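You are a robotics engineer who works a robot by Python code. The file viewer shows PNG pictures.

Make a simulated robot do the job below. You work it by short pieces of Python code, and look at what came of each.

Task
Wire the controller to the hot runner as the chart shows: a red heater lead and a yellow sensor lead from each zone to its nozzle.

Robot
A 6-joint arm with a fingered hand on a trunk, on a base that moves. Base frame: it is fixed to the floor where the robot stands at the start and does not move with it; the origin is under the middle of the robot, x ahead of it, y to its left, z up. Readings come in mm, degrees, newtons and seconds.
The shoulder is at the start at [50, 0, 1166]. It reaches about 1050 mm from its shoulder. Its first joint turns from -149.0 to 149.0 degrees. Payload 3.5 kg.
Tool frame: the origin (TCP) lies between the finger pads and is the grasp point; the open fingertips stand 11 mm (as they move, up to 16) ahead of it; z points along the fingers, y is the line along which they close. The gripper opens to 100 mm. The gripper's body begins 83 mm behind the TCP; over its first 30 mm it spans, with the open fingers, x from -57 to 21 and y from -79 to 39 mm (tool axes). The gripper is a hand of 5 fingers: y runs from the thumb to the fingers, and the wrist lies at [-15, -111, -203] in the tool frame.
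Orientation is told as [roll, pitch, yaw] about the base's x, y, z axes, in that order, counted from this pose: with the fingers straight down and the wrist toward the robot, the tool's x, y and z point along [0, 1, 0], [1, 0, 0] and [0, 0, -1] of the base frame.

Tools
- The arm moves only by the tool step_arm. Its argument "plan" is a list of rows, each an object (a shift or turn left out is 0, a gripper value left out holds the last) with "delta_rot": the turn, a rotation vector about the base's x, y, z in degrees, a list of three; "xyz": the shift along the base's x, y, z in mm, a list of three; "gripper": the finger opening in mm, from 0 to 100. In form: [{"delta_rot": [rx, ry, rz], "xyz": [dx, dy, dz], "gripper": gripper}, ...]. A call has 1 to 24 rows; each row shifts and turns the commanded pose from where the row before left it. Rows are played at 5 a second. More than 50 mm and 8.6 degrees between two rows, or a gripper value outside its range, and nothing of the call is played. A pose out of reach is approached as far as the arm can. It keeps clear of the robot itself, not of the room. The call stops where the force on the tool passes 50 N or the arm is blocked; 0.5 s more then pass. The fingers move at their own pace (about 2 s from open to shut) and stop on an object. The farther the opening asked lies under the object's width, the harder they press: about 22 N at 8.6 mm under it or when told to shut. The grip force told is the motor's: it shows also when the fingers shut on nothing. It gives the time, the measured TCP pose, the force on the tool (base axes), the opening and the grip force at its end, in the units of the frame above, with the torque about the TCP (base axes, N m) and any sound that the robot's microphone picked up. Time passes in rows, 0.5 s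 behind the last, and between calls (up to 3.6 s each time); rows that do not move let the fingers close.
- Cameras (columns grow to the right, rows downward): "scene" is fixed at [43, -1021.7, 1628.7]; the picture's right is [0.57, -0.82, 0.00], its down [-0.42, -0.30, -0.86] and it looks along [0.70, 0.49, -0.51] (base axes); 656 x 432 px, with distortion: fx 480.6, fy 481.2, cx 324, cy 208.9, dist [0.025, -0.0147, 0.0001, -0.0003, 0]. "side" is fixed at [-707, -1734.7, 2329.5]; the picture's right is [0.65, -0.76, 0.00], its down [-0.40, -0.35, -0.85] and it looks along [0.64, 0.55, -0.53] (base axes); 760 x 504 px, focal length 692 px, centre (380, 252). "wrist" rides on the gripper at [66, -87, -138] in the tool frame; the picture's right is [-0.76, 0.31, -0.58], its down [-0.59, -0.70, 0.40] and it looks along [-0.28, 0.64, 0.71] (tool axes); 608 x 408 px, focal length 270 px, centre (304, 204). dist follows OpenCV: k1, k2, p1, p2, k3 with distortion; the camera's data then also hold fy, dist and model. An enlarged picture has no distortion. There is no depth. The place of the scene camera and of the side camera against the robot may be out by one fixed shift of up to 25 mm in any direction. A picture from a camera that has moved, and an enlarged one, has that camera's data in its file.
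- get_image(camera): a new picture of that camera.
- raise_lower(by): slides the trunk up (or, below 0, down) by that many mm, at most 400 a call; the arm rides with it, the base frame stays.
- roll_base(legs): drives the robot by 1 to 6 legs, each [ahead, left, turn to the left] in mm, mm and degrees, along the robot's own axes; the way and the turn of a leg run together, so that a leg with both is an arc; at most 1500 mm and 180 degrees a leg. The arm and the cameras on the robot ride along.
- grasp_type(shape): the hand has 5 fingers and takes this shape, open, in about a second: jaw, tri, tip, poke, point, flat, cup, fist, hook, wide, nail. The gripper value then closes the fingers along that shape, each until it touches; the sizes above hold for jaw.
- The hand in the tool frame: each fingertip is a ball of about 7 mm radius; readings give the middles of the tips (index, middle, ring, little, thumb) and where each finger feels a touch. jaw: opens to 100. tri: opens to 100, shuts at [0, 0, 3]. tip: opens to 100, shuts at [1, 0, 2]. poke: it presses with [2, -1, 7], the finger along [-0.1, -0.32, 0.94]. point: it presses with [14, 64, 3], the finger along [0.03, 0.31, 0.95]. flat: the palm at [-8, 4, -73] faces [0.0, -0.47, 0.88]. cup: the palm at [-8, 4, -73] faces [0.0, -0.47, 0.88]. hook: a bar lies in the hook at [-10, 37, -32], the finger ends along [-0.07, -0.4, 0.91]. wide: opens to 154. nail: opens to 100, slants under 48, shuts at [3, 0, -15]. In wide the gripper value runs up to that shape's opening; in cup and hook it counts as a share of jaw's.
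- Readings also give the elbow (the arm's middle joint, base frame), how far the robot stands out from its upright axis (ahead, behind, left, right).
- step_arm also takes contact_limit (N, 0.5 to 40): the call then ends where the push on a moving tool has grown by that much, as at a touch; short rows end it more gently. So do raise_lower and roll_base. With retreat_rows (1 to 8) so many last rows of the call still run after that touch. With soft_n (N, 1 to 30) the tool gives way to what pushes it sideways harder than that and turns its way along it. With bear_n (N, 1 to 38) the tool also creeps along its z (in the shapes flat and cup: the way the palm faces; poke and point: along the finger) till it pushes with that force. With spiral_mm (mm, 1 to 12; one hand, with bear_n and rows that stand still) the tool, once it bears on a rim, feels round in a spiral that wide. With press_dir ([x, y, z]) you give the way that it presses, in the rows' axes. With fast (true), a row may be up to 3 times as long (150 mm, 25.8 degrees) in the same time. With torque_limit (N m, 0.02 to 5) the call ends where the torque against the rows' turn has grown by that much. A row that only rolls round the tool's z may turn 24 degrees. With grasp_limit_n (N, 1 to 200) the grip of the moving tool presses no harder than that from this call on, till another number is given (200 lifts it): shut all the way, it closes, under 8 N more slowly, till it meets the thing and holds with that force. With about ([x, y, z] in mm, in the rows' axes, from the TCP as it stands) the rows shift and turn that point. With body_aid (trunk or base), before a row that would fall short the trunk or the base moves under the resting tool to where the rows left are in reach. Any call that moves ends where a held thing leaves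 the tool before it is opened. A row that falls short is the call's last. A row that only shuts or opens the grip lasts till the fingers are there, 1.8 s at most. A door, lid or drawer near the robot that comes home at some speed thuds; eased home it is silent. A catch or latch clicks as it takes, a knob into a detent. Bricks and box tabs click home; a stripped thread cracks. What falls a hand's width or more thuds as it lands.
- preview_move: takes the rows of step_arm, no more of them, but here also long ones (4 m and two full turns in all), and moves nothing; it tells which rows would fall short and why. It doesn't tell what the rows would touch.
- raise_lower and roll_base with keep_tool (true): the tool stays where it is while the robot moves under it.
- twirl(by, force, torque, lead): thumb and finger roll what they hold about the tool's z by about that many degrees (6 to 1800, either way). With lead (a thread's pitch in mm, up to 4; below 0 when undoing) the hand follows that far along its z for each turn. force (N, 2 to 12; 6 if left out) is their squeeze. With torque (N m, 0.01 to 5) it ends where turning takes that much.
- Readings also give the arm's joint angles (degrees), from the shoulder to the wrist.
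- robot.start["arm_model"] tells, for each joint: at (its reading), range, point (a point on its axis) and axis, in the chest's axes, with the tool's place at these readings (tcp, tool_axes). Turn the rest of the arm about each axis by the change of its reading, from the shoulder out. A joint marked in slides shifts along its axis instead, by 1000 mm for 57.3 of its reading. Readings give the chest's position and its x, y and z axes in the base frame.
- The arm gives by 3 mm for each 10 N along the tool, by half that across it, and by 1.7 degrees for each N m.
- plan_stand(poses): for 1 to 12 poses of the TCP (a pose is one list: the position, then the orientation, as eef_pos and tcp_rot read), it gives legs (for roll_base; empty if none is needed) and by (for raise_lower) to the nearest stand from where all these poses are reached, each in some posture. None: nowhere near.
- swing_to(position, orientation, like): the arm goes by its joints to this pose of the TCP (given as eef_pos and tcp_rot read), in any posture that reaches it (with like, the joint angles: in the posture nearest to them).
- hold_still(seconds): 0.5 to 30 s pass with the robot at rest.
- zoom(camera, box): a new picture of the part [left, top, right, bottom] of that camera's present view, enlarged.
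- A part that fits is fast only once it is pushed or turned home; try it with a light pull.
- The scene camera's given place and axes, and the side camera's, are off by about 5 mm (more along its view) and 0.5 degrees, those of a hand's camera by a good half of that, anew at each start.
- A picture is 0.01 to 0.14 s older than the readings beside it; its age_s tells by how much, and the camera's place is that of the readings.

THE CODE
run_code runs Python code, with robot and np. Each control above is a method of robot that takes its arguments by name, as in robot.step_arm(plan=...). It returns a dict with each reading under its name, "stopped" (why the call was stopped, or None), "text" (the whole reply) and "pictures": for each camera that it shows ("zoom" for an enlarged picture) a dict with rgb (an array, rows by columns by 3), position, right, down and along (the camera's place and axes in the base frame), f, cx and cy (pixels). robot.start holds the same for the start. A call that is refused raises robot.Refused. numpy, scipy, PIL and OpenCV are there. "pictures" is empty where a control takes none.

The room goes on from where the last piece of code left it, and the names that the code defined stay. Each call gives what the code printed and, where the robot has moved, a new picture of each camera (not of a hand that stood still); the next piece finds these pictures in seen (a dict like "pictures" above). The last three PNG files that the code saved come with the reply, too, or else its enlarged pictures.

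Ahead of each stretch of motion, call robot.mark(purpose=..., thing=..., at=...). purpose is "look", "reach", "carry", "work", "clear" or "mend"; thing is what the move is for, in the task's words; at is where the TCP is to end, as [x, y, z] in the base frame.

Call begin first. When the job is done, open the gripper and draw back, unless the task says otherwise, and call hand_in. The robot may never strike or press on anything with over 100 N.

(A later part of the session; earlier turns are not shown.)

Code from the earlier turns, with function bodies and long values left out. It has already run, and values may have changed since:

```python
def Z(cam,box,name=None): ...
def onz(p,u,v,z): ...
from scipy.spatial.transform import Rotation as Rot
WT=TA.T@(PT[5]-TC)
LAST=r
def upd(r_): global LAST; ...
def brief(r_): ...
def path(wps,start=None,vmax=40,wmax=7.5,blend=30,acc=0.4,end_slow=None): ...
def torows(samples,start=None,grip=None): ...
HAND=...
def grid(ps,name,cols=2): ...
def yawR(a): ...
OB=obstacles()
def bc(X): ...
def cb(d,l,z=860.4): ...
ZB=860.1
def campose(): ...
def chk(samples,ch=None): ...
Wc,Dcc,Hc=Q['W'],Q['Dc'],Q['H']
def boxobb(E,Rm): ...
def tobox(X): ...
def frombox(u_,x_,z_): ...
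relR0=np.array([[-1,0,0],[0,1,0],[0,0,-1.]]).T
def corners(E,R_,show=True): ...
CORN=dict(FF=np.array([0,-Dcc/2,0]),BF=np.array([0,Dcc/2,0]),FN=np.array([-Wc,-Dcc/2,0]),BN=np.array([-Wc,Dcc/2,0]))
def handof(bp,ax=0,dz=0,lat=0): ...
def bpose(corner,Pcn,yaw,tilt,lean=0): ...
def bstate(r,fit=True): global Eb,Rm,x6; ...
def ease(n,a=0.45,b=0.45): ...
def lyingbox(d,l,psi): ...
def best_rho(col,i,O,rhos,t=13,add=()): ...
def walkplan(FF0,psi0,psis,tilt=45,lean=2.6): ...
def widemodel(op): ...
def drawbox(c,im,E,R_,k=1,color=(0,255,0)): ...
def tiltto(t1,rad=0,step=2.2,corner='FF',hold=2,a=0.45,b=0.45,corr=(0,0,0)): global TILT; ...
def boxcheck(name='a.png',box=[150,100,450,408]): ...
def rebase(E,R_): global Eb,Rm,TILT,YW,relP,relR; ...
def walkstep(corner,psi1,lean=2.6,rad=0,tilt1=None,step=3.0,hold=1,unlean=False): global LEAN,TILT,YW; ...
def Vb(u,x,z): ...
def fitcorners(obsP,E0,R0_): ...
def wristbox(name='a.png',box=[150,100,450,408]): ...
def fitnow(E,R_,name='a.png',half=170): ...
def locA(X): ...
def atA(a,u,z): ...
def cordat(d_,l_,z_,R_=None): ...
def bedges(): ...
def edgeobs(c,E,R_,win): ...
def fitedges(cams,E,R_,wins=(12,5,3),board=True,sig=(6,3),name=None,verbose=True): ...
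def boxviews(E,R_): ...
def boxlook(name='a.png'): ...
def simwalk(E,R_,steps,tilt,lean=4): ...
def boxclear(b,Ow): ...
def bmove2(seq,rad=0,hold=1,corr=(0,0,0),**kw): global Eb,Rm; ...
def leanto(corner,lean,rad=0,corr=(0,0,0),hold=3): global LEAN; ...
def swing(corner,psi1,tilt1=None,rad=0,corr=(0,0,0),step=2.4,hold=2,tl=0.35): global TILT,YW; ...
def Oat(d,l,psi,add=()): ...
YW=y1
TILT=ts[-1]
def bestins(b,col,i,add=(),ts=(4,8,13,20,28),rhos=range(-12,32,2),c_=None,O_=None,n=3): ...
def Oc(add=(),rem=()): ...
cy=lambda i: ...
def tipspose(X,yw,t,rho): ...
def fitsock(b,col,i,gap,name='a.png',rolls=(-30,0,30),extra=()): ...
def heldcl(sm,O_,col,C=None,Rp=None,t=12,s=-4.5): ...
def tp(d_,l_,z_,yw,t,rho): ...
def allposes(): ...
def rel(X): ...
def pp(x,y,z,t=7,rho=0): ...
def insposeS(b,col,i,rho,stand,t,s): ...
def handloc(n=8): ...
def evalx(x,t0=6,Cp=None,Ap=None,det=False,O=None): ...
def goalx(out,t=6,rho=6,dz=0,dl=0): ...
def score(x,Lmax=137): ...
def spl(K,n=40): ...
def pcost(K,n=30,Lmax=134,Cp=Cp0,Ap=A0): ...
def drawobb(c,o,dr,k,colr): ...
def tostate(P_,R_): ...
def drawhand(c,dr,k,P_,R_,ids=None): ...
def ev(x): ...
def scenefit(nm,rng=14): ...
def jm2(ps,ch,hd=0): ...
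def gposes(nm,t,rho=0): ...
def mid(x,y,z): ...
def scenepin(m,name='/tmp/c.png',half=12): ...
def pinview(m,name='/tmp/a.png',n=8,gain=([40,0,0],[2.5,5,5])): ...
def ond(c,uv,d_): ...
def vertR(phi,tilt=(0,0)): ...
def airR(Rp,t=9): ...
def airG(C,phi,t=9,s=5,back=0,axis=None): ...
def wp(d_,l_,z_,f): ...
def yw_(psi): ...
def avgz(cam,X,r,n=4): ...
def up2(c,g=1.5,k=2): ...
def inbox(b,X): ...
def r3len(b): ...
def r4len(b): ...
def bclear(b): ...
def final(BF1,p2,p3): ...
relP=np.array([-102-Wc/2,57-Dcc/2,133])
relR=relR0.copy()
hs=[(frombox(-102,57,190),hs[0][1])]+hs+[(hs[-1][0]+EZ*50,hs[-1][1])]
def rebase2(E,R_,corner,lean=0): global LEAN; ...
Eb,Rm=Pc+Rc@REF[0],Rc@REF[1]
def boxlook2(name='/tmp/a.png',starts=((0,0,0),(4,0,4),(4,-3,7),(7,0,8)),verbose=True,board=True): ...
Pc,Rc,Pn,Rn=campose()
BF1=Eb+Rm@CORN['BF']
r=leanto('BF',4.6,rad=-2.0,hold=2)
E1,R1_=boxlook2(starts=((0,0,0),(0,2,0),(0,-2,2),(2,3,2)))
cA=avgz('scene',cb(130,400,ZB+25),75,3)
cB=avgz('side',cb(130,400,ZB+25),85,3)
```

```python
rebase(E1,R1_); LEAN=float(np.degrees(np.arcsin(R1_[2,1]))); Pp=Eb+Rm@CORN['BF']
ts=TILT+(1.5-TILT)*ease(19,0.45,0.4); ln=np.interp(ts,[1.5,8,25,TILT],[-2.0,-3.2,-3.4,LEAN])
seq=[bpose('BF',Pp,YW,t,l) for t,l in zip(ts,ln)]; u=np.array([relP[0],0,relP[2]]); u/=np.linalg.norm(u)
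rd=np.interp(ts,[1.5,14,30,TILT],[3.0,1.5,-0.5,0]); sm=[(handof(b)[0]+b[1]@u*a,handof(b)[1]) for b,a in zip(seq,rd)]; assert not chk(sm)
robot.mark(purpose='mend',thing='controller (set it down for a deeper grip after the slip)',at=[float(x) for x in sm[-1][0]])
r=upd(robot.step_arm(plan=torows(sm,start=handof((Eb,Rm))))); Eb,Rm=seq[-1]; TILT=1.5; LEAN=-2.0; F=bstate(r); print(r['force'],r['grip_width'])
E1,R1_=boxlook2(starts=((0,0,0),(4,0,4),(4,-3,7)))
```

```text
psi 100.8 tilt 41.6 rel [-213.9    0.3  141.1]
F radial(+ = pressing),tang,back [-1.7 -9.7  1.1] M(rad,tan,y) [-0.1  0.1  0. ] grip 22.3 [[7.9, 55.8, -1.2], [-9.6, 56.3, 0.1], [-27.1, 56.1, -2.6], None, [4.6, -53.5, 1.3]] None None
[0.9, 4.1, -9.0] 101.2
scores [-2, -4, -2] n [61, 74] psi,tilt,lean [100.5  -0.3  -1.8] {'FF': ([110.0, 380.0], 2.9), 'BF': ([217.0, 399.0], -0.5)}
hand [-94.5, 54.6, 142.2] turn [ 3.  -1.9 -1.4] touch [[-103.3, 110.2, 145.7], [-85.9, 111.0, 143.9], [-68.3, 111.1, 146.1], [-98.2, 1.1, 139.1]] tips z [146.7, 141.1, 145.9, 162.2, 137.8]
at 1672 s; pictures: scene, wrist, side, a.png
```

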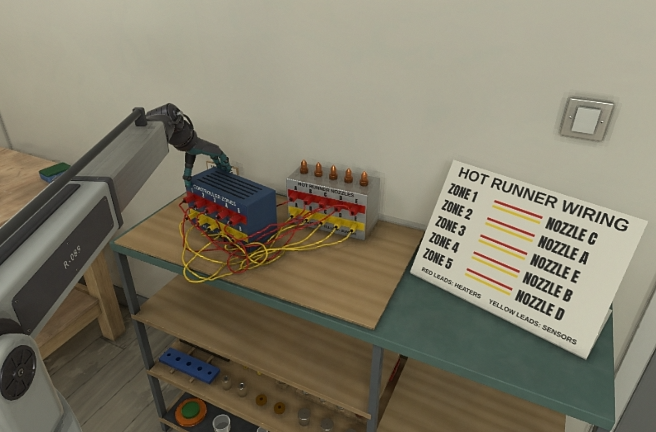

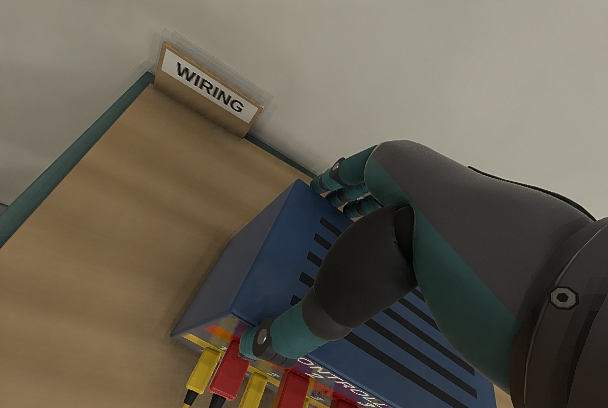

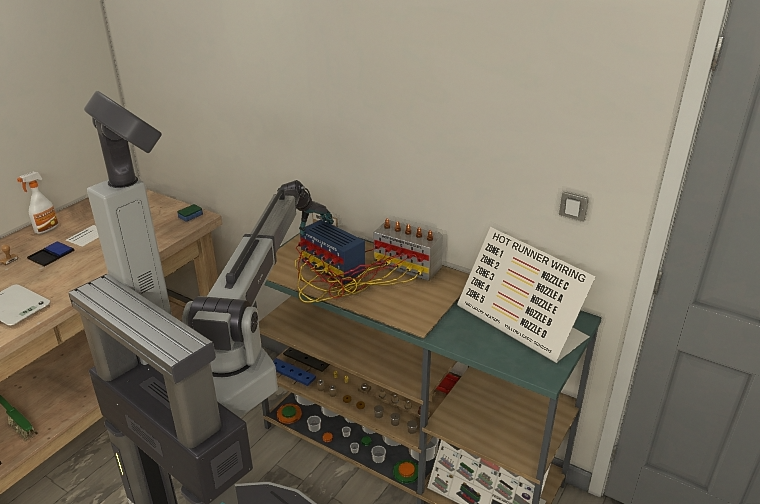

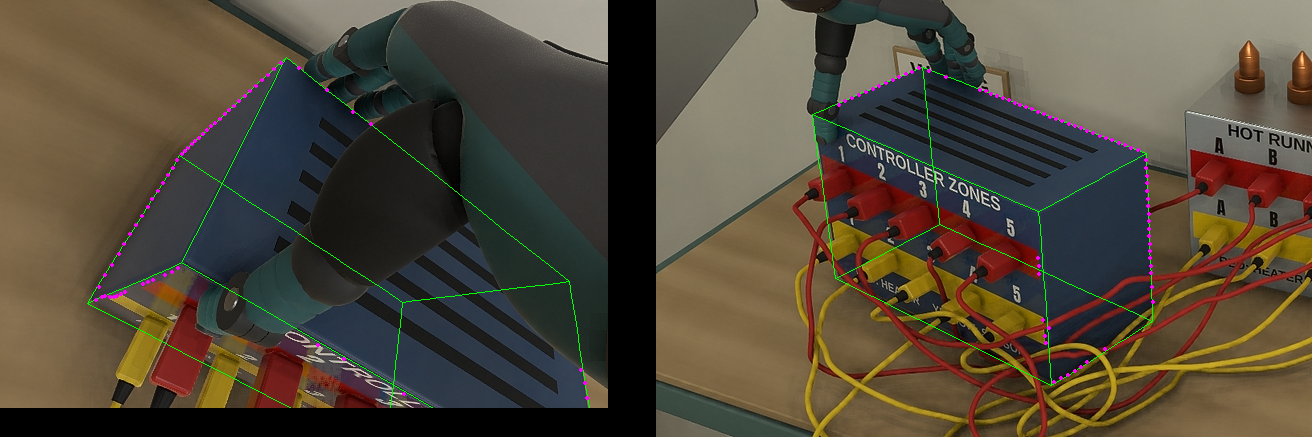

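```python
r=upd(robot.step_arm(plan=[{'xyz':[0,0.6,-3.2]},{'gripper':122}])); brief(r); HAND[:]=widemodel(122)
cw,cs=boxviews(E1,R1_); E1,R1_=fitedges([cw,cs],E1,R1_,wins=(8,4,3)); Eb,Rm=E1,R1_; OB['c']=boxobb(Eb,Rm)
relRr=Rot.from_euler('x',-4,degrees=True).as_matrix()@relR0; print('wrist offset in box',(relRr@WT).round(),(relR0@WT).round())
Gp=(frombox(-102,55.5,125),Rm@relRr); Pc,Rc,Pn,Rn=campose(); print(tobox(Pc)); sm=path([Gp],start=(Pc,Rc),vmax=7)
r=upd(robot.step_arm(plan=torows(sm,start=(Pc,Rc)),contact_limit=5)); brief(r)
Pc,Rc,Pn,Rn=campose(); print(tobox(Pc),[tobox(Pc+Rc@np.array(t)).round() for t in r['fingertips']])
a=avgz('scene',frombox(-100,45,150),80,2); b=Z('wrist',[200,130,420,278]); grid([np.array(up2(a,1.6,1)),np.array(up2(b,1.6,1))],'/tmp/a.png')
```

```text
stopped: None | t: 1673.5 | eef_pos: [839.7, -69.6, 1004.3] | tcp_rot: [1.3, -0.1, -1.2] | force: [0.3, -0.2, 0.3] | moment: [-0.01, 0.0, -0.01] | grip_width: 123.0 | grasp_force: 0.0 | fingertips: [[5.7, 65.8, -7.2], [-11.0, 67.7, -2.6], [-28.1, 70.3, -7.5], [-43.5, 62.9, -27.3], [-0.4, -68.6, -3.4]] | joint angles: [-31.8, 89.8, 0.0, 15.2, -21.7, -58.9, 40.2] | joints allow a turn about the tool's z of: [40.0, -90.0]
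n [64, 85] med 0.33 psi,tilt,lean [100.1  -0.6  -1.2] {'FF': ([111.0, 380.0], 2.9), 'BF': ([219.0, 399.0], 0.7)}
wrist offset in box [ 15. -97. 210.] [  15. -111.  203.]
[-93.9  54.6 145. ]
stopped: None | t: 1675.1 | eef_pos: [841.2, -61.3, 985.0] | tcp_rot: [-1.0, 5.1, -1.9] | force: [0.0, -0.4, 0.4] | moment: [-0.01, -0.01, 0.01] | grip_width: 123.1 | grasp_force: 0.0 | fingertips: [[5.5, 66.8, -7.5], [-11.0, 67.7, -2.6], [-26.7, 68.6, -7.9], [-43.6, 63.5, -27.8], [-0.4, -68.6, -3.4]] | joint angles: [-32.1, 89.1, 0.0, 16.7, -20.2, -63.8, 39.0] | joints allow a turn about the tool's z of: [30.0, -80.0]
[-101.3   56.   125.3] [array([-107.,  123.,  128.]), array([-90., 124., 123.]), array([-74., 125., 129.]), array([-58., 121., 149.]), array([-101.,  -12.,  133.])]
at 1675 s; pictures: scene, wrist, side, a.png
```

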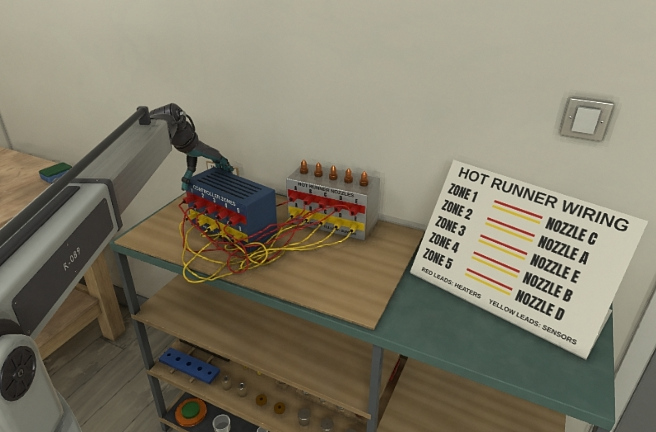

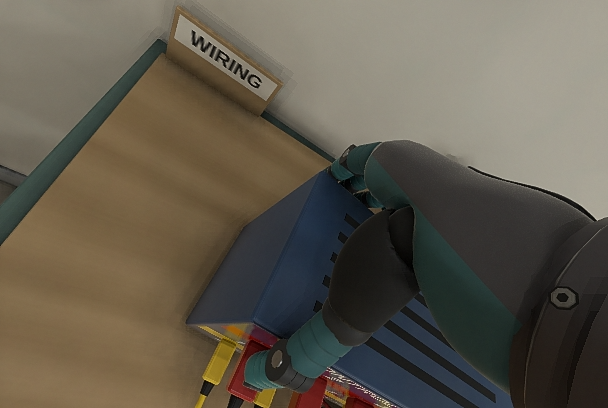

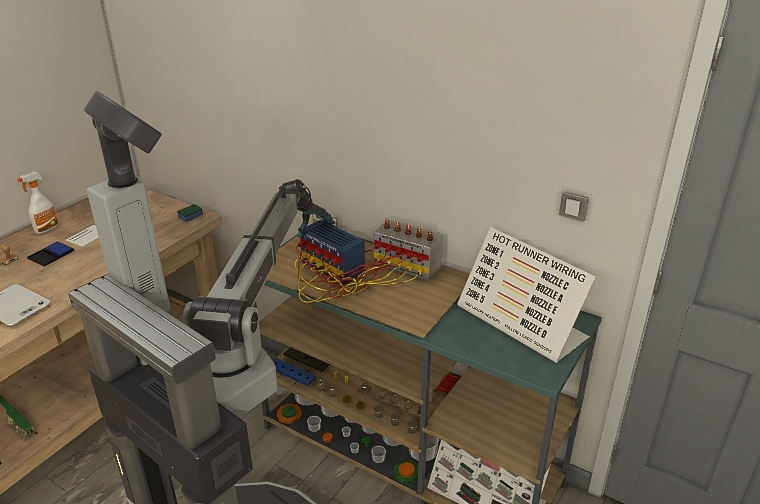

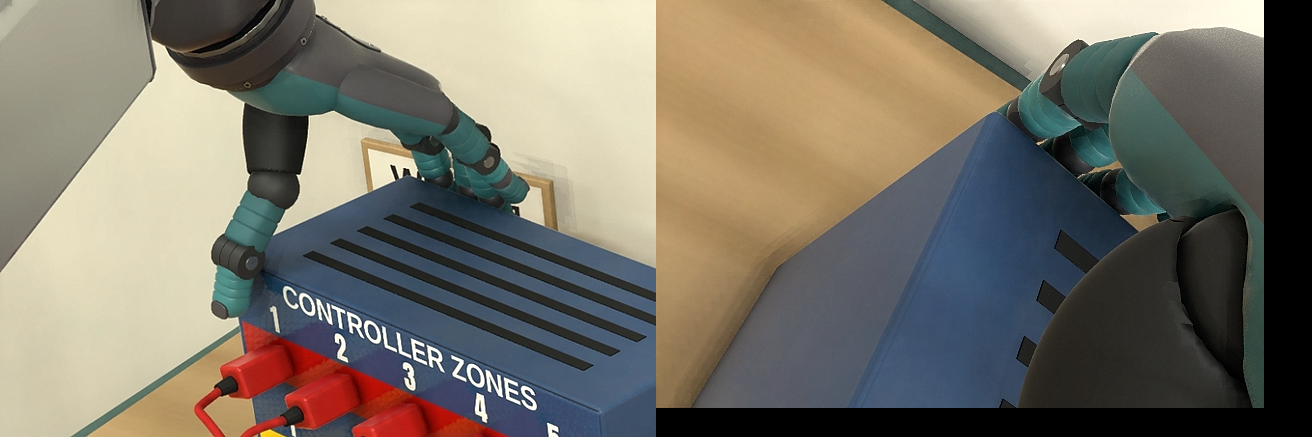

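```python
r=upd(robot.step_arm(plan=[{'gripper':60},{},{}],grasp_limit_n=200)); brief(r); HAND[:]=widemodel(109)
Pc,Rc,Pn,Rn=campose(); REF=(Rc.T@(Eb-Pc),Rc.T@Rm)
E1,R1_=boxlook2(starts=((0,0,0),(0,1.5,0),(0,-1.5,0)))
print('tips',[(R1_.T@(Pc+Rc@np.array(t)-E1)+[Wc/2,Dcc/2,0]).round(1).tolist() for t in r['fingertips']])
cA=avgz('scene',cb(165,420,ZB+30),100,3); up2(cA,g=1.7,k=2).save('/tmp/b.png')
```

```text
stopped: None | t: 1676.4 | eef_pos: [841.8, -61.7, 987.6] | tcp_rot: [-1.1, 4.8, -1.2] | force: [4.5, -1.1, 2.5] | mean force: [3.24, -0.44, 2.47] | moment: [0.0, -0.08, 0.3] | grip_width: 112.1 | grasp_force: 22.1 | fingertips: [[6.0, 62.0, -3.6], [-10.8, 58.9, 1.3], [-27.8, 63.1, -2.5], [-44.0, 55.8, -22.1], [-0.7, -62.2, -0.4]] | touch: [[7.2, 52.1, -22.0], [-10.6, 52.7, 3.1], [-28.2, 52.4, -22.4], [-44.0, 51.5, -21.5], [-0.4, -56.6, -7.1]] | joint angles: [-32.0, 89.2, 0.0, 16.7, -20.2, -63.5, 38.5] | joints allow a turn about the tool's z of: [30.0, -80.0]
scores [-7, -7, -6] n [61, 75] psi,tilt,lean [100.9  -0.9  -1.4] {'FF': ([109.0, 380.0], 4.0), 'BF': ([216.0, 400.0], 1.3)}
hand [-100.6, 57.2, 127.2] turn [-0.2 -0.3 -0.8] touch [[-108.8, 110.4, 146.1], [-91.0, 109.8, 121.0], [-73.5, 111.4, 146.5], [-99.2, 1.2, 137.7]] tips z [127.1, 122.5, 126.0, 146.1, 131.3]
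tips [[-107.8, 119.2, 127.1], [-90.9, 116.1, 122.5], [-74.0, 120.9, 126.0], [-57.7, 115.1, 146.1], [-98.8, -4.8, 131.3]]
at 1676 s; pictures: scene, wrist, side, a.png, b.png
```

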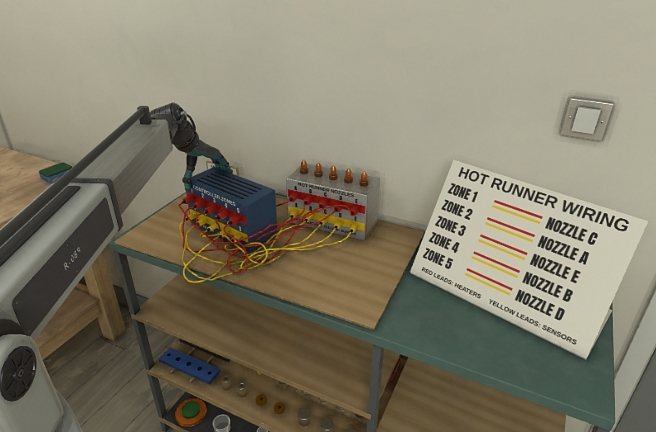

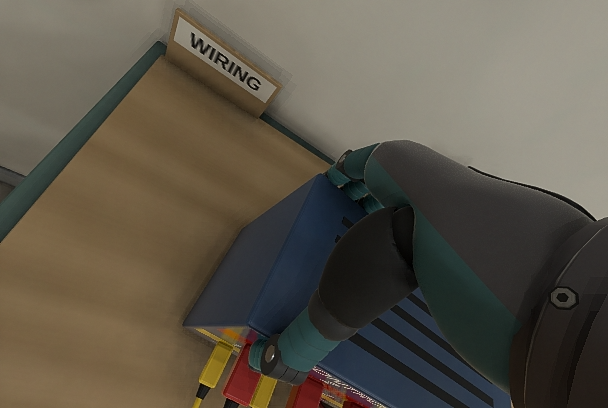

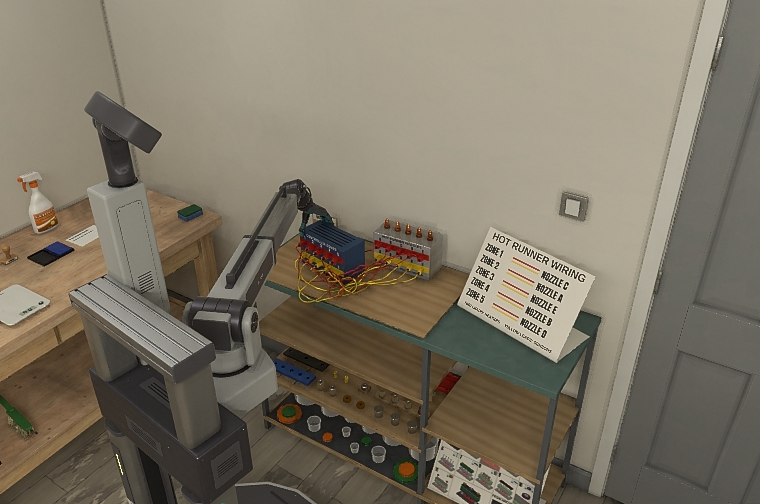

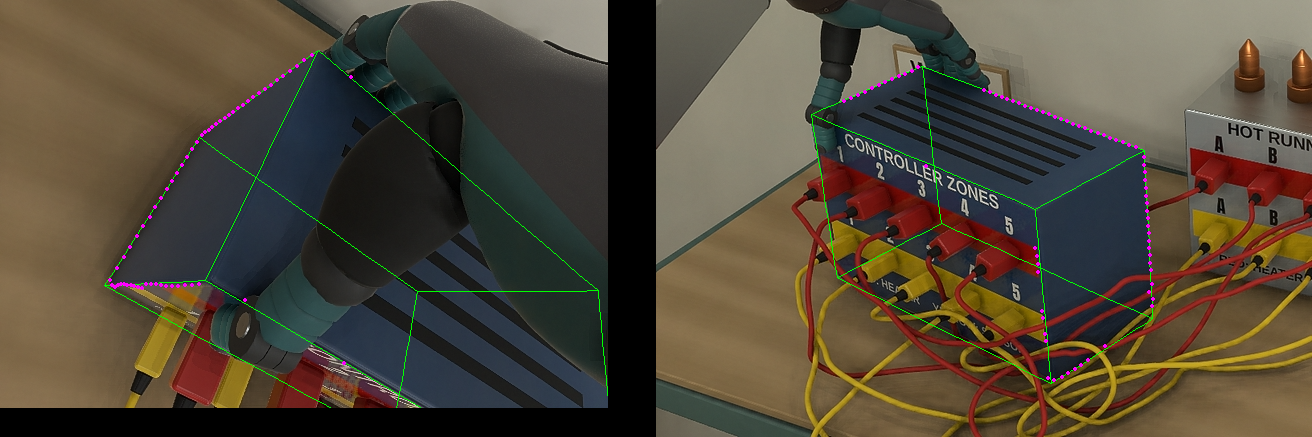

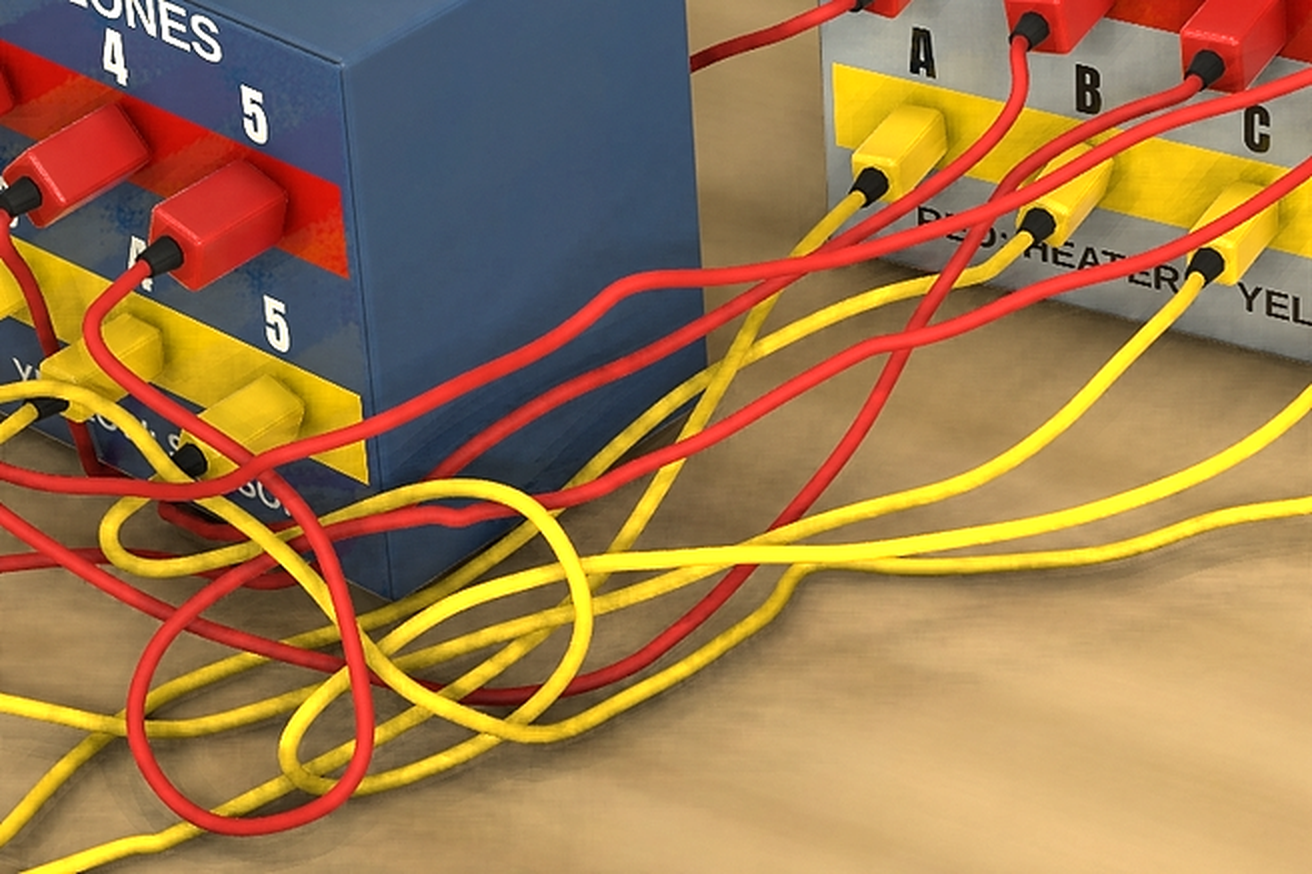

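```python
Eb,Rm=E1,R1_; OB['c']=boxobb(Eb,Rm); Pc,Rc,Pn,Rn=campose(); REF=(Rc.T@(Eb-Pc),Rc.T@Rm)
BF0=cb(217,398,860.2); print('r3 now',r3len((Eb,Rm)))
for pa in (100.5,96,92):
    FFa=corners(*bpose('BF',BF0,yw_(pa),0),False)['FF']
    for p1 in (108,112,116,120):
        B1=corners(*bpose('FF',FFa,yw_(p1),0),False)['BF']
        ok=[p2 for p2 in np.arange(40,62,1.) if r4len(final(B1,p2,30)[0])<=139]; p2=max(ok); b,c,e=final(B1,p2,30)
        print(pa,p1,'BF',bc(B1).round(),'r3',[round(r3len(bpose('FF',FFa,yw_(p1),45,l))) for l in (8,0)],round(r3len(bpose('BF',B1,yw_(p1),45,-8))),'psi2',p2,'err',round(e),'max tilt at lean 5,8,11',[max([t for t in range(10,50,2) if bclear(bpose('BF',B1,yw_(p2),t,-l))[0]>=3] or [0]) for l in (5,8,11)])
```

```text
r3 now 266.5365417205455
100.5 108 BF [213. 412.] r3 [276, 280] 275 psi2 45.0 err 36 max tilt at lean 5,8,11 [30, 30, 18]
100.5 112 BF [211. 419.] r3 [279, 284] 280 psi2 48.0 err 30 max tilt at lean 5,8,11 [28, 28, 28]
100.5 116 BF [208. 426.] r3 [282, 288] 285 psi2 50.0 err 29 max tilt at lean 5,8,11 [30, 26, 26]
100.5 120 BF [204. 433.] r3 [286, 292] 290 psi2 53.0 err 25 max tilt at lean 5,8,11 [38, 38, 28]
96 108 BF [212. 420.] r3 [276, 281] 277 psi2 48.0 err 30 max tilt at lean 5,8,11 [28, 28, 28]
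96 112 BF [210. 427.] r3 [279, 285] 282 psi2 51.0 err 26 max tilt at lean 5,8,11 [30, 26, 26]
96 116 BF [207. 434.] r3 [282, 289] 286 psi2 53.0 err 26 max tilt at lean 5,8,11 [38, 38, 26]
96 120 BF [203. 441.] r3 [286, 293] 291 psi2 55.0 err 27 max tilt at lean 5,8,11 [38, 38, 36]
92 108 BF [212. 428.] r3 [276, 281] 278 psi2 51.0 err 25 max tilt at lean 5,8,11 [28, 26, 26]
92 112 BF [209. 435.] r3 [279, 286] 283 psi2 53.0 err 26 max tilt at lean 5,8,11 [38, 38, 24]
92 116 BF [206. 442.] r3 [283, 290] 288 psi2 55.0 err 28 max tilt at lean 5,8,11 [36, 36, 36]
92 120 BF [202. 449.] r3 [286, 294] 293 psi2 57.0 err 30 max tilt at lean 5,8,11 [48, 36, 34]
at 1676 s; pictures: none, as the robot has not moved
```

```python
for nm,ps in (('y4',[(1040,228),(990,275),(880,295),(750,360),(640,420),(560,510),(400,605),(200,680)]),('y1',[(872,187),(800,250),(745,345),(690,440),(625,545),(545,635),(400,725)]),('r1',[(1205,70),(1030,180),(930,300),(860,420),(780,530),(650,660),(500,695),(330,660)]),('y2',[(1205,265),(1090,395),(950,490),(790,540),(600,600),(400,665)]),('y5',[(1300,510),(1080,560),(810,570),(700,665),(550,735)]),('y3',[(1300,400),(1100,505),(800,555),(580,570)])):
    print(nm,[[bc(onz(cA,u/2,v/2,ZB+z)).round().astype(int).tolist() for z in (2,)][0] for u,v in ps])
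print('z20 shift',bc(onz(cA,375,180,ZB+22))-bc(onz(cA,375,180,ZB+2)))
```

```text
y4 [[322, 435], [297, 434], [277, 414], [237, 400], [203, 389], [163, 392], [115, 379], [71, 355]]
y1 [[320, 387], [286, 385], [243, 395], [202, 404], [158, 413], [120, 415], [78, 405]]
r1 [[410, 437], [341, 422], [281, 426], [227, 437], [179, 443], [123, 442], [97, 419], [90, 377]]
y2 [[326, 480], [261, 481], [211, 470], [177, 447], [137, 419], [96, 392]]
y5 [[241, 548], [200, 511], [169, 457], [126, 453], [90, 436]]
y3 [[282, 528], [222, 505], [173, 452], [145, 409]]
z20 shift [-25.  16.]
at 1676 s; pictures: none, as the robot has not moved
```

```python
rebase(Eb,Rm); L0=float(np.degrees(np.arcsin(Rm[2,1]))); Pp=Eb+Rm@CORN['FF']; U=yawR(YW)[:,0]
ts=TILT+(45-TILT)*ease(18,0.4,0.4); seq=[bpose('FF',Pp,YW,t,L0) for t in ts]; u=np.array([relP[0],0,relP[2]]); u/=np.linalg.norm(u)
rd=np.interp(ts,[TILT,6,14,30,45],[0,-2.6,-4.3,-7.3,-9.3]); tk=U*2.4+[0,0,5.5]
sm=[(handof((Eb,Rm))[0]+tk*f,Rm@relR) for f in (0.4,1.0)]+[(handof(b)[0]+tk+b[1]@u*a,handof(b)[1]) for b,a in zip(seq,rd)]; assert not chk(sm)
robot.mark(purpose='carry',thing='controller (walk it back to where it stood)',at=[float(x) for x in hs[-2][0]])
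r=upd(robot.step_arm(plan=torows(sm,start=handof((Eb,Rm)))+[{}]*2)); Eb,Rm=seq[-1]; TILT=45; F=bstate(r)
E1,R1_=boxlook2(starts=((0,0,0),(4,0,3),(4,-2,6)))
cA=avgz('scene',cb(165,420,ZB+35),105,2); up2(cA,g=1.7,k=1).save('/tmp/b.png')
```

```text
psi 100.9 tilt -0.9 rel [-219.7    2.7  127.2]
F radial(+ = pressing),tang,back [ 3.1 -6.3  4.1] M(rad,tan,y) [ 0.1  0.4 -0.2] grip 21.9 [[8.6, 53.7, -18.3], [-9.7, 54.7, 1.5], [-28.3, 52.7, -19.3], [-42.2, 53.0, -18.5], [4.0, -55.1, -5.6]] None None
scores [-16, -16, -16] n [62, 28] psi,tilt,lean [100.   44.4  -1. ] {'FF': ([111.0, 380.0], 0.2), 'BF': ([219.0, 399.0], -1.8)}
hand [-98.1, 56.2, 130.3] turn [-0.1 -0.6  0.6] touch [[-107.1, 110.8, 145.5], [-88.9, 110.8, 125.6], [-70.1, 110.1, 146.3], [-101.6, 1.4, 139.1]] tips z [130.7, 123.2, 130.5, 149.3, 131.3]
at 1681 s; pictures: scene, wrist, side, a.png, b.png
```

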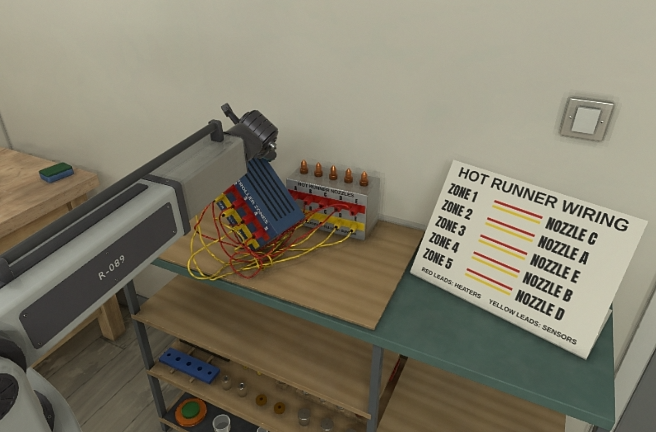

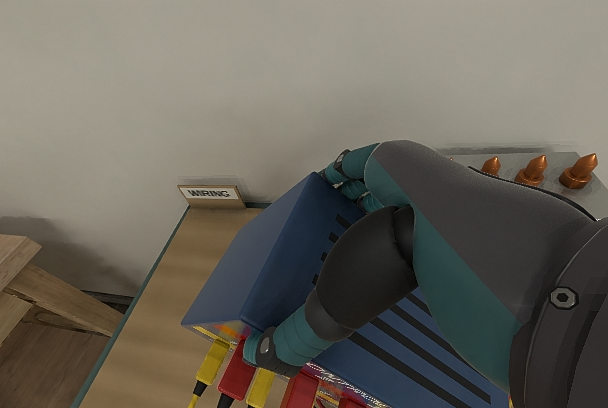

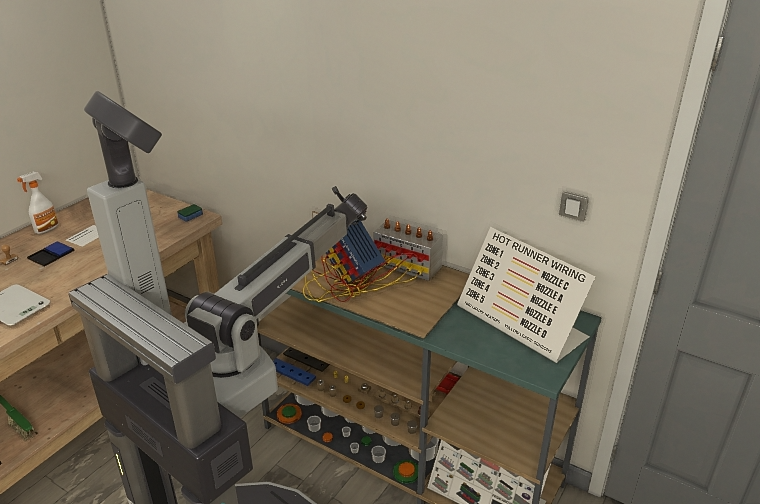

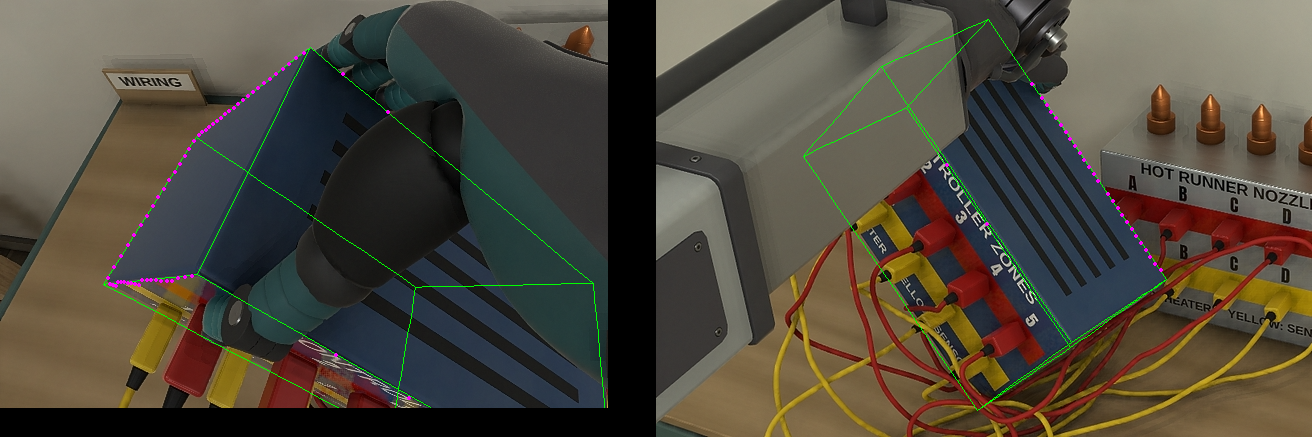

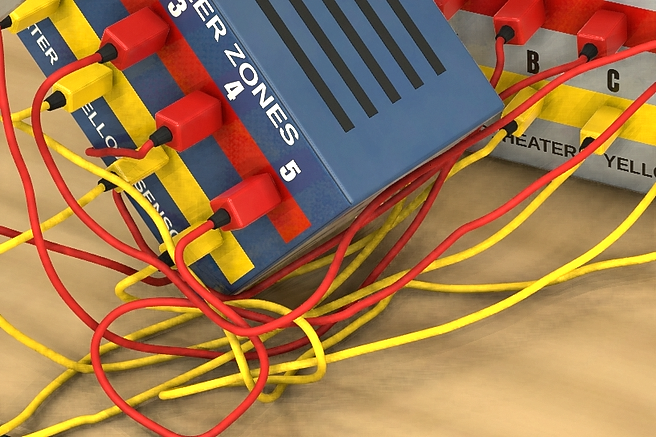

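```python
def look3(name='/tmp/a.png'):
    global E1,R1_,REF
    E1,R1_=boxlook2(name,starts=((0,0,0),(0,2,0),(0,-2,0),(3,0,3))); Pc,Rc,Pn,Rn=campose(); REF=(Rc.T@(E1-Pc),Rc.T@R1_)
Pc,Rc,Pn,Rn=campose(); REF=(Rc.T@(E1-Pc),Rc.T@R1_)
rebase2(E1,R1_,'FF'); Pp=Eb+Rm@CORN['FF']
fs=ease(10); seq=[bpose('FF',Pp,YW+(yw_(110)-YW)*np.clip((f-0.3)/0.7,0,1),TILT,6.0*min(1,f/0.4)) for f in fs]
r=bmove2(seq,rad=-1.5,hold=2); YW=yw_(110); LEAN=6.0; F=bstate(r); look3()
cA=avgz('scene',cb(190,440,ZB+55),105,2); up2(cA,g=1.7,k=1).save('/tmp/b.png')
```

```text
psi 100.0 tilt 44.4 rel [-216.5    6.1  129.6]
F radial(+ = pressing),tang,back [ 5.6 -7.4  6. ] M(rad,tan,y) [ 0.9  0.2 -0. ] grip 22.0 [[9.6, 55.0, -10.7], [-8.9, 55.4, -10.6], [-28.3, 55.9, -11.1], None, [3.0, -54.6, 0.4]] None None
scores [-19, -19, -20, -20] n [66, 32] psi,tilt,lean [104.4  44.6   3.2] {'FF': ([110.0, 380.0], -0.9), 'BF': ([216.0, 407.0], 5.2)}
hand [-95.6, 55.6, 133.3] turn [-3.8  0.5  2.4] touch [[-103.4, 110.8, 144.6], [-84.9, 110.6, 144.5], [-65.5, 110.4, 145.0], [-100.4, 1.1, 132.4]] tips z [136.7, 132.1, 137.7, 155.4, 130.6]
at 1684 s; pictures: scene, wrist, side, a.png, b.png
```

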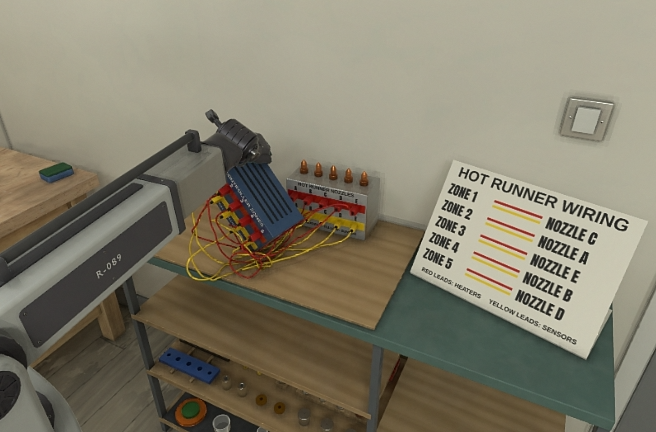

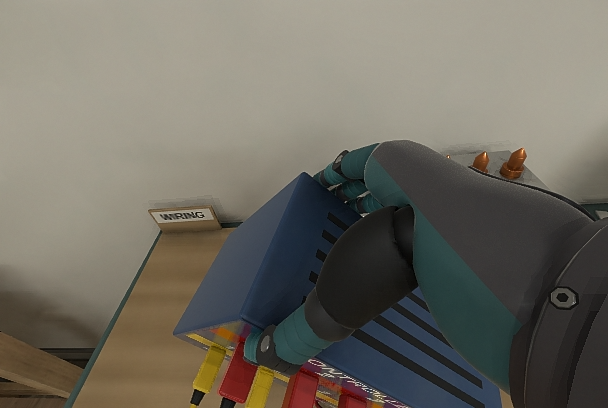

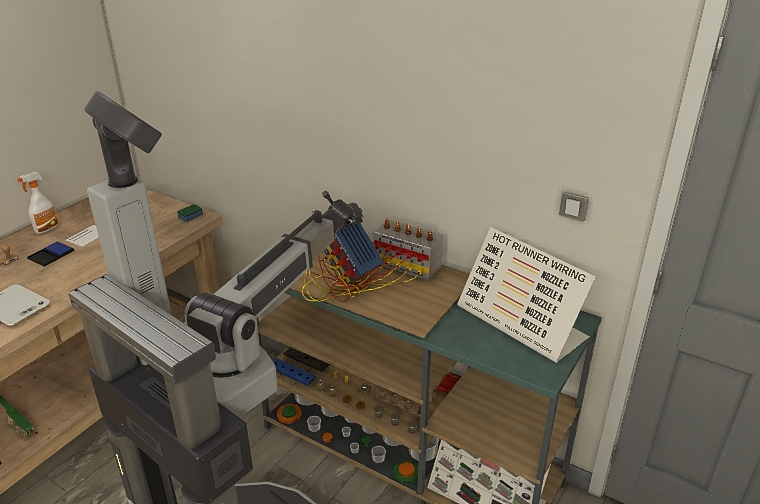

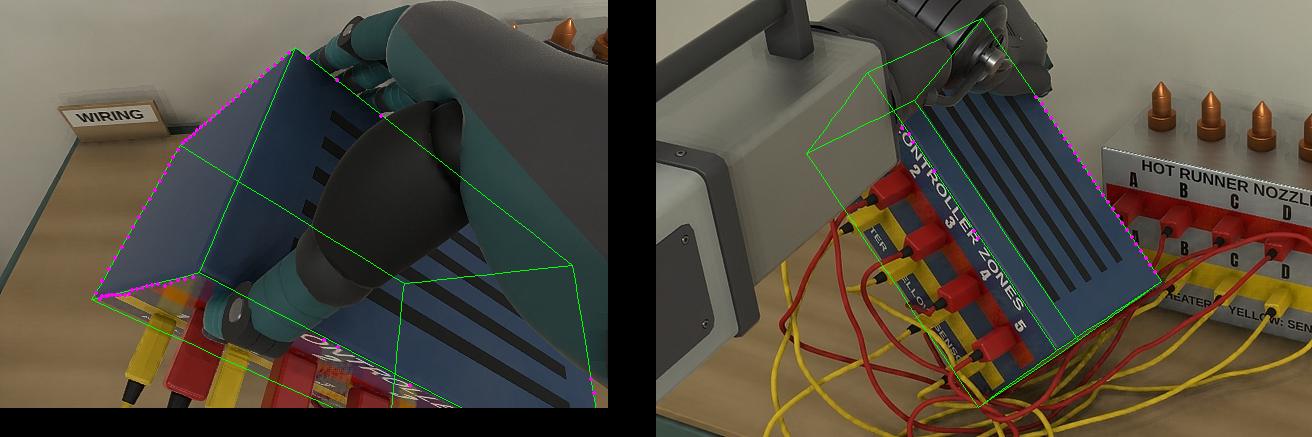

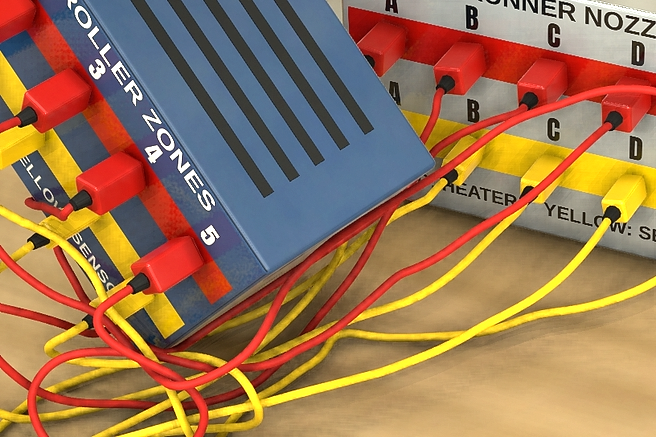

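```python
rebase(E1,R1_); L0=float(np.degrees(np.arcsin(Rm[2,1]))); Pf=Eb+Rm@CORN['FF']
s1=[bpose('FF',Pf,YW,TILT,L0+(-1.0-L0)*f) for f in (0.25,0.62,1.0)]; Pb=s1[-1][0]+s1[-1][1]@CORN['BF']; print(bc(Pb),Pb[2]-ZB)
s2=[bpose('BF',Pb,YW+dy,TILT,l) for l,dy in ((-2.8,0.3),(-4.8,0.9),(-7,1.7),(-9,2.6),(-10.4,3.4),(-11,3.8))]
r=bmove2(s1+s2,rad=0,hold=2); YW=YW+3.8; LEAN=-11.0; F=bstate(r); look3()
cA=avgz('scene',cb(165,420,ZB+35),105,2); up2(cA,g=1.7,k=1).save('/tmp/b.png')
```

```text
psi 104.4 tilt 44.6 rel [-214.7    1.1  133.3]
[216.  407.2] -2.802935979097356
F radial(+ = pressing),tang,back [ 4.  -5.6 -3.1] M(rad,tan,y) [-0.4  0.6 -0.2] grip 21.8 [[8.1, 53.3, -10.9], [-10.3, 55.2, -11.2], [-27.7, 55.5, -10.6], None, [3.6, -55.5, -0.2]] None None
scores [21, 20, 18, 22] n [58, 38] psi,tilt,lean [102.7  43.9 -11.6] {'FF': ([108.0, 383.0], 21.0), 'BF': ([212.0, 406.0], -0.9)}
hand [-93.6, 55.7, 135.2] turn [-1.3 -0.2 -1.6] touch [[-101.4, 108.7, 147.8], [-83.0, 110.4, 148.1], [-65.6, 110.7, 147.5], [-97.5, 0.3, 133.5]] tips z [141.1, 135.0, 140.1, 156.0, 131.6]
at 1690 s; pictures: scene, wrist, side, a.png, b.png
```

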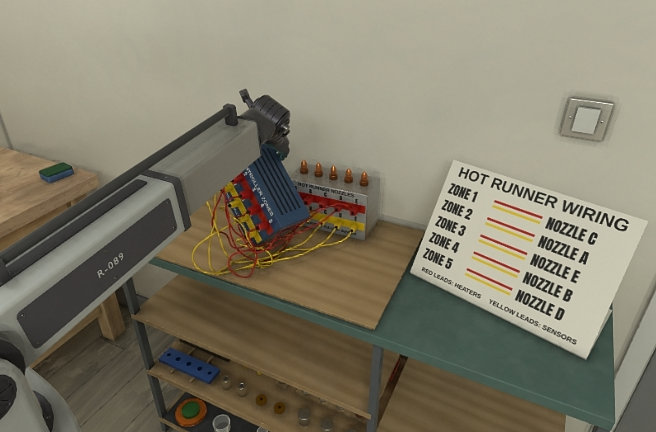

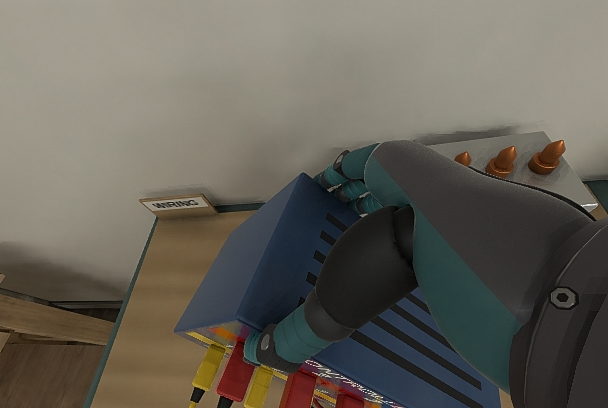

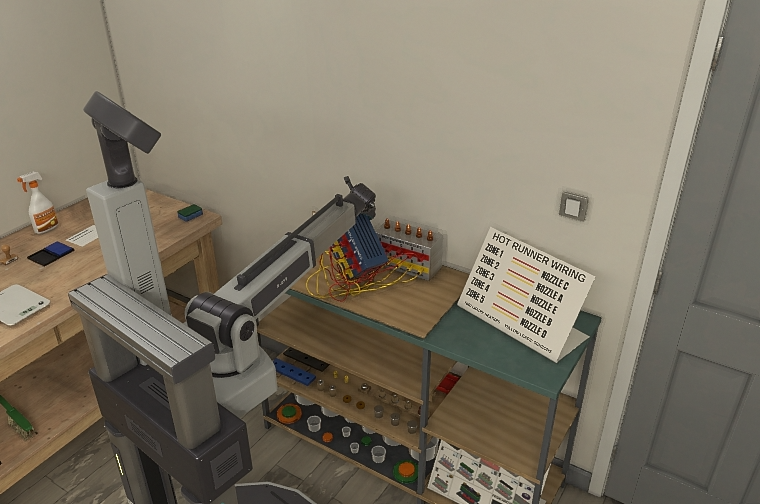

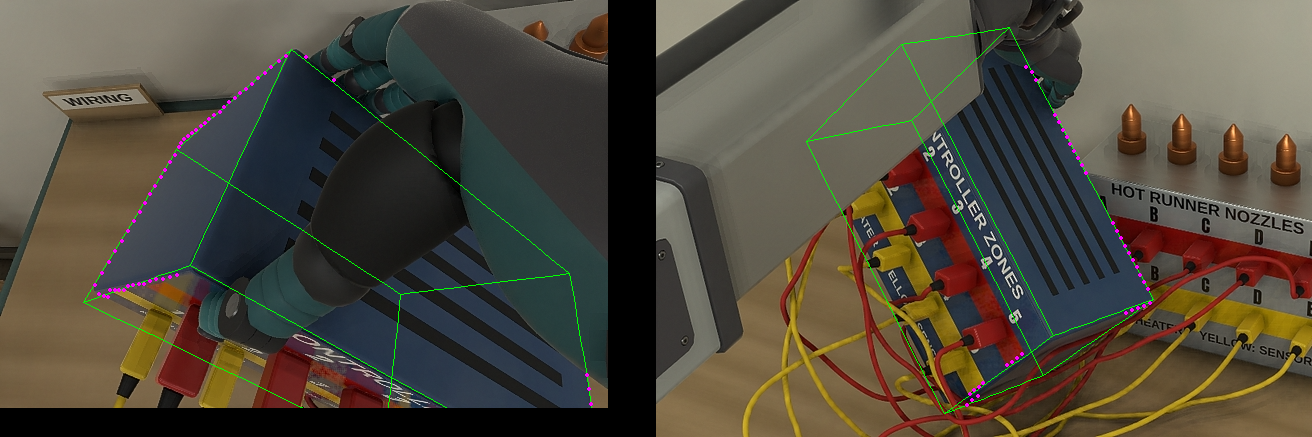

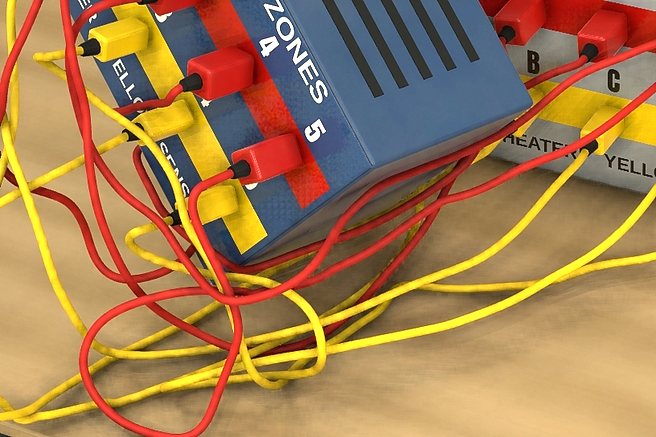

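```python
Pb=Eb+Rm@CORN['BF']; BF1=Pb.copy(); BF1[2]=860.2; print(bc(BF1),8.65-YW,TILT,LEAN)
for p2 in (85,80,75,70,65,60,55,50,46,43):
    print(p2,[(l,max([t for t in range(10,48) if bclear(bpose('BF',BF1,yw_(p2),t,-l))[0]>=4] or [0])) for l in (5,7,9,11)])
for p2,p3 in ((47,32),(46,31),(45,31),(44,31),(43,31)):
    b,c,e=final(BF1,p2,p3); print(p2,p3,c.round(),round(e),round(r4len(b)),bclear(b))
r=swing('BF',82,rad=-0.5,hold=2,tl=0.45); F=bstate(r); look3()
cA=avgz('scene',cb(165,440,ZB+45),125,2); up2(cA,g=1.7,k=1).save('/tmp/b.png')
```

```text
[216.  407.2] 100.5965933993585 44.582891496902995 -11.0
85 [(5, 47), (7, 47), (9, 47), (11, 47)]
80 [(5, 47), (7, 47), (9, 47), (11, 47)]
75 [(5, 47), (7, 47), (9, 45), (11, 45)]
70 [(5, 45), (7, 45), (9, 31), (11, 29)]
65 [(5, 34), (7, 30), (9, 30), (11, 30)]
60 [(5, 30), (7, 30), (9, 30), (11, 30)]
55 [(5, 31), (7, 30), (9, 30), (11, 17)]
50 [(5, 31), (7, 31), (9, 18), (11, 16)]
46 [(5, 31), (7, 31), (9, 17), (11, 15)]
43 [(5, 31), (7, 19), (9, 17), (11, 16)]
47 32 [126. 342.] 27 140 (29.6, 'hr0b')
46 31 [125. 344.] 29 140 (29.9, 'hr0b')
45 31 [122. 347.] 33 138 (30.9, 'hr0b')
44 31 [119. 350.] 37 136 (31.9, 'hr0b')
43 31 [116. 353.] 41 134 (32.8, 'hr0b')
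F radial(+ = pressing),tang,back [ 5.7 -6.2 -4. ] M(rad,tan,y) [-0.4  0.5 -0.1] grip 22.1 [[8.4, 53.7, -11.6], [-10.3, 54.6, -11.3], [-27.5, 55.7, -11.4], None, [2.9, -55.9, -3.6]] None None
scores [-17, -16, -19, -16] n [59, 36] psi,tilt,lean [84.3 44.  -9.9] {'FF': ([109.0, 418.0], 17.3), 'BF': ([216.0, 408.0], -1.5)}
hand [-95.2, 55.6, 134.7] turn [1.1 0.2 1. ] touch [[-102.0, 109.4, 146.8], [-83.3, 109.8, 146.5], [-66.1, 110.4, 146.5], [-99.7, -0.2, 137.8]] tips z [139.2, 131.8, 138.2, 154.3, 133.3]
at 1692 s; pictures: scene, wrist, side, a.png, b.png
```

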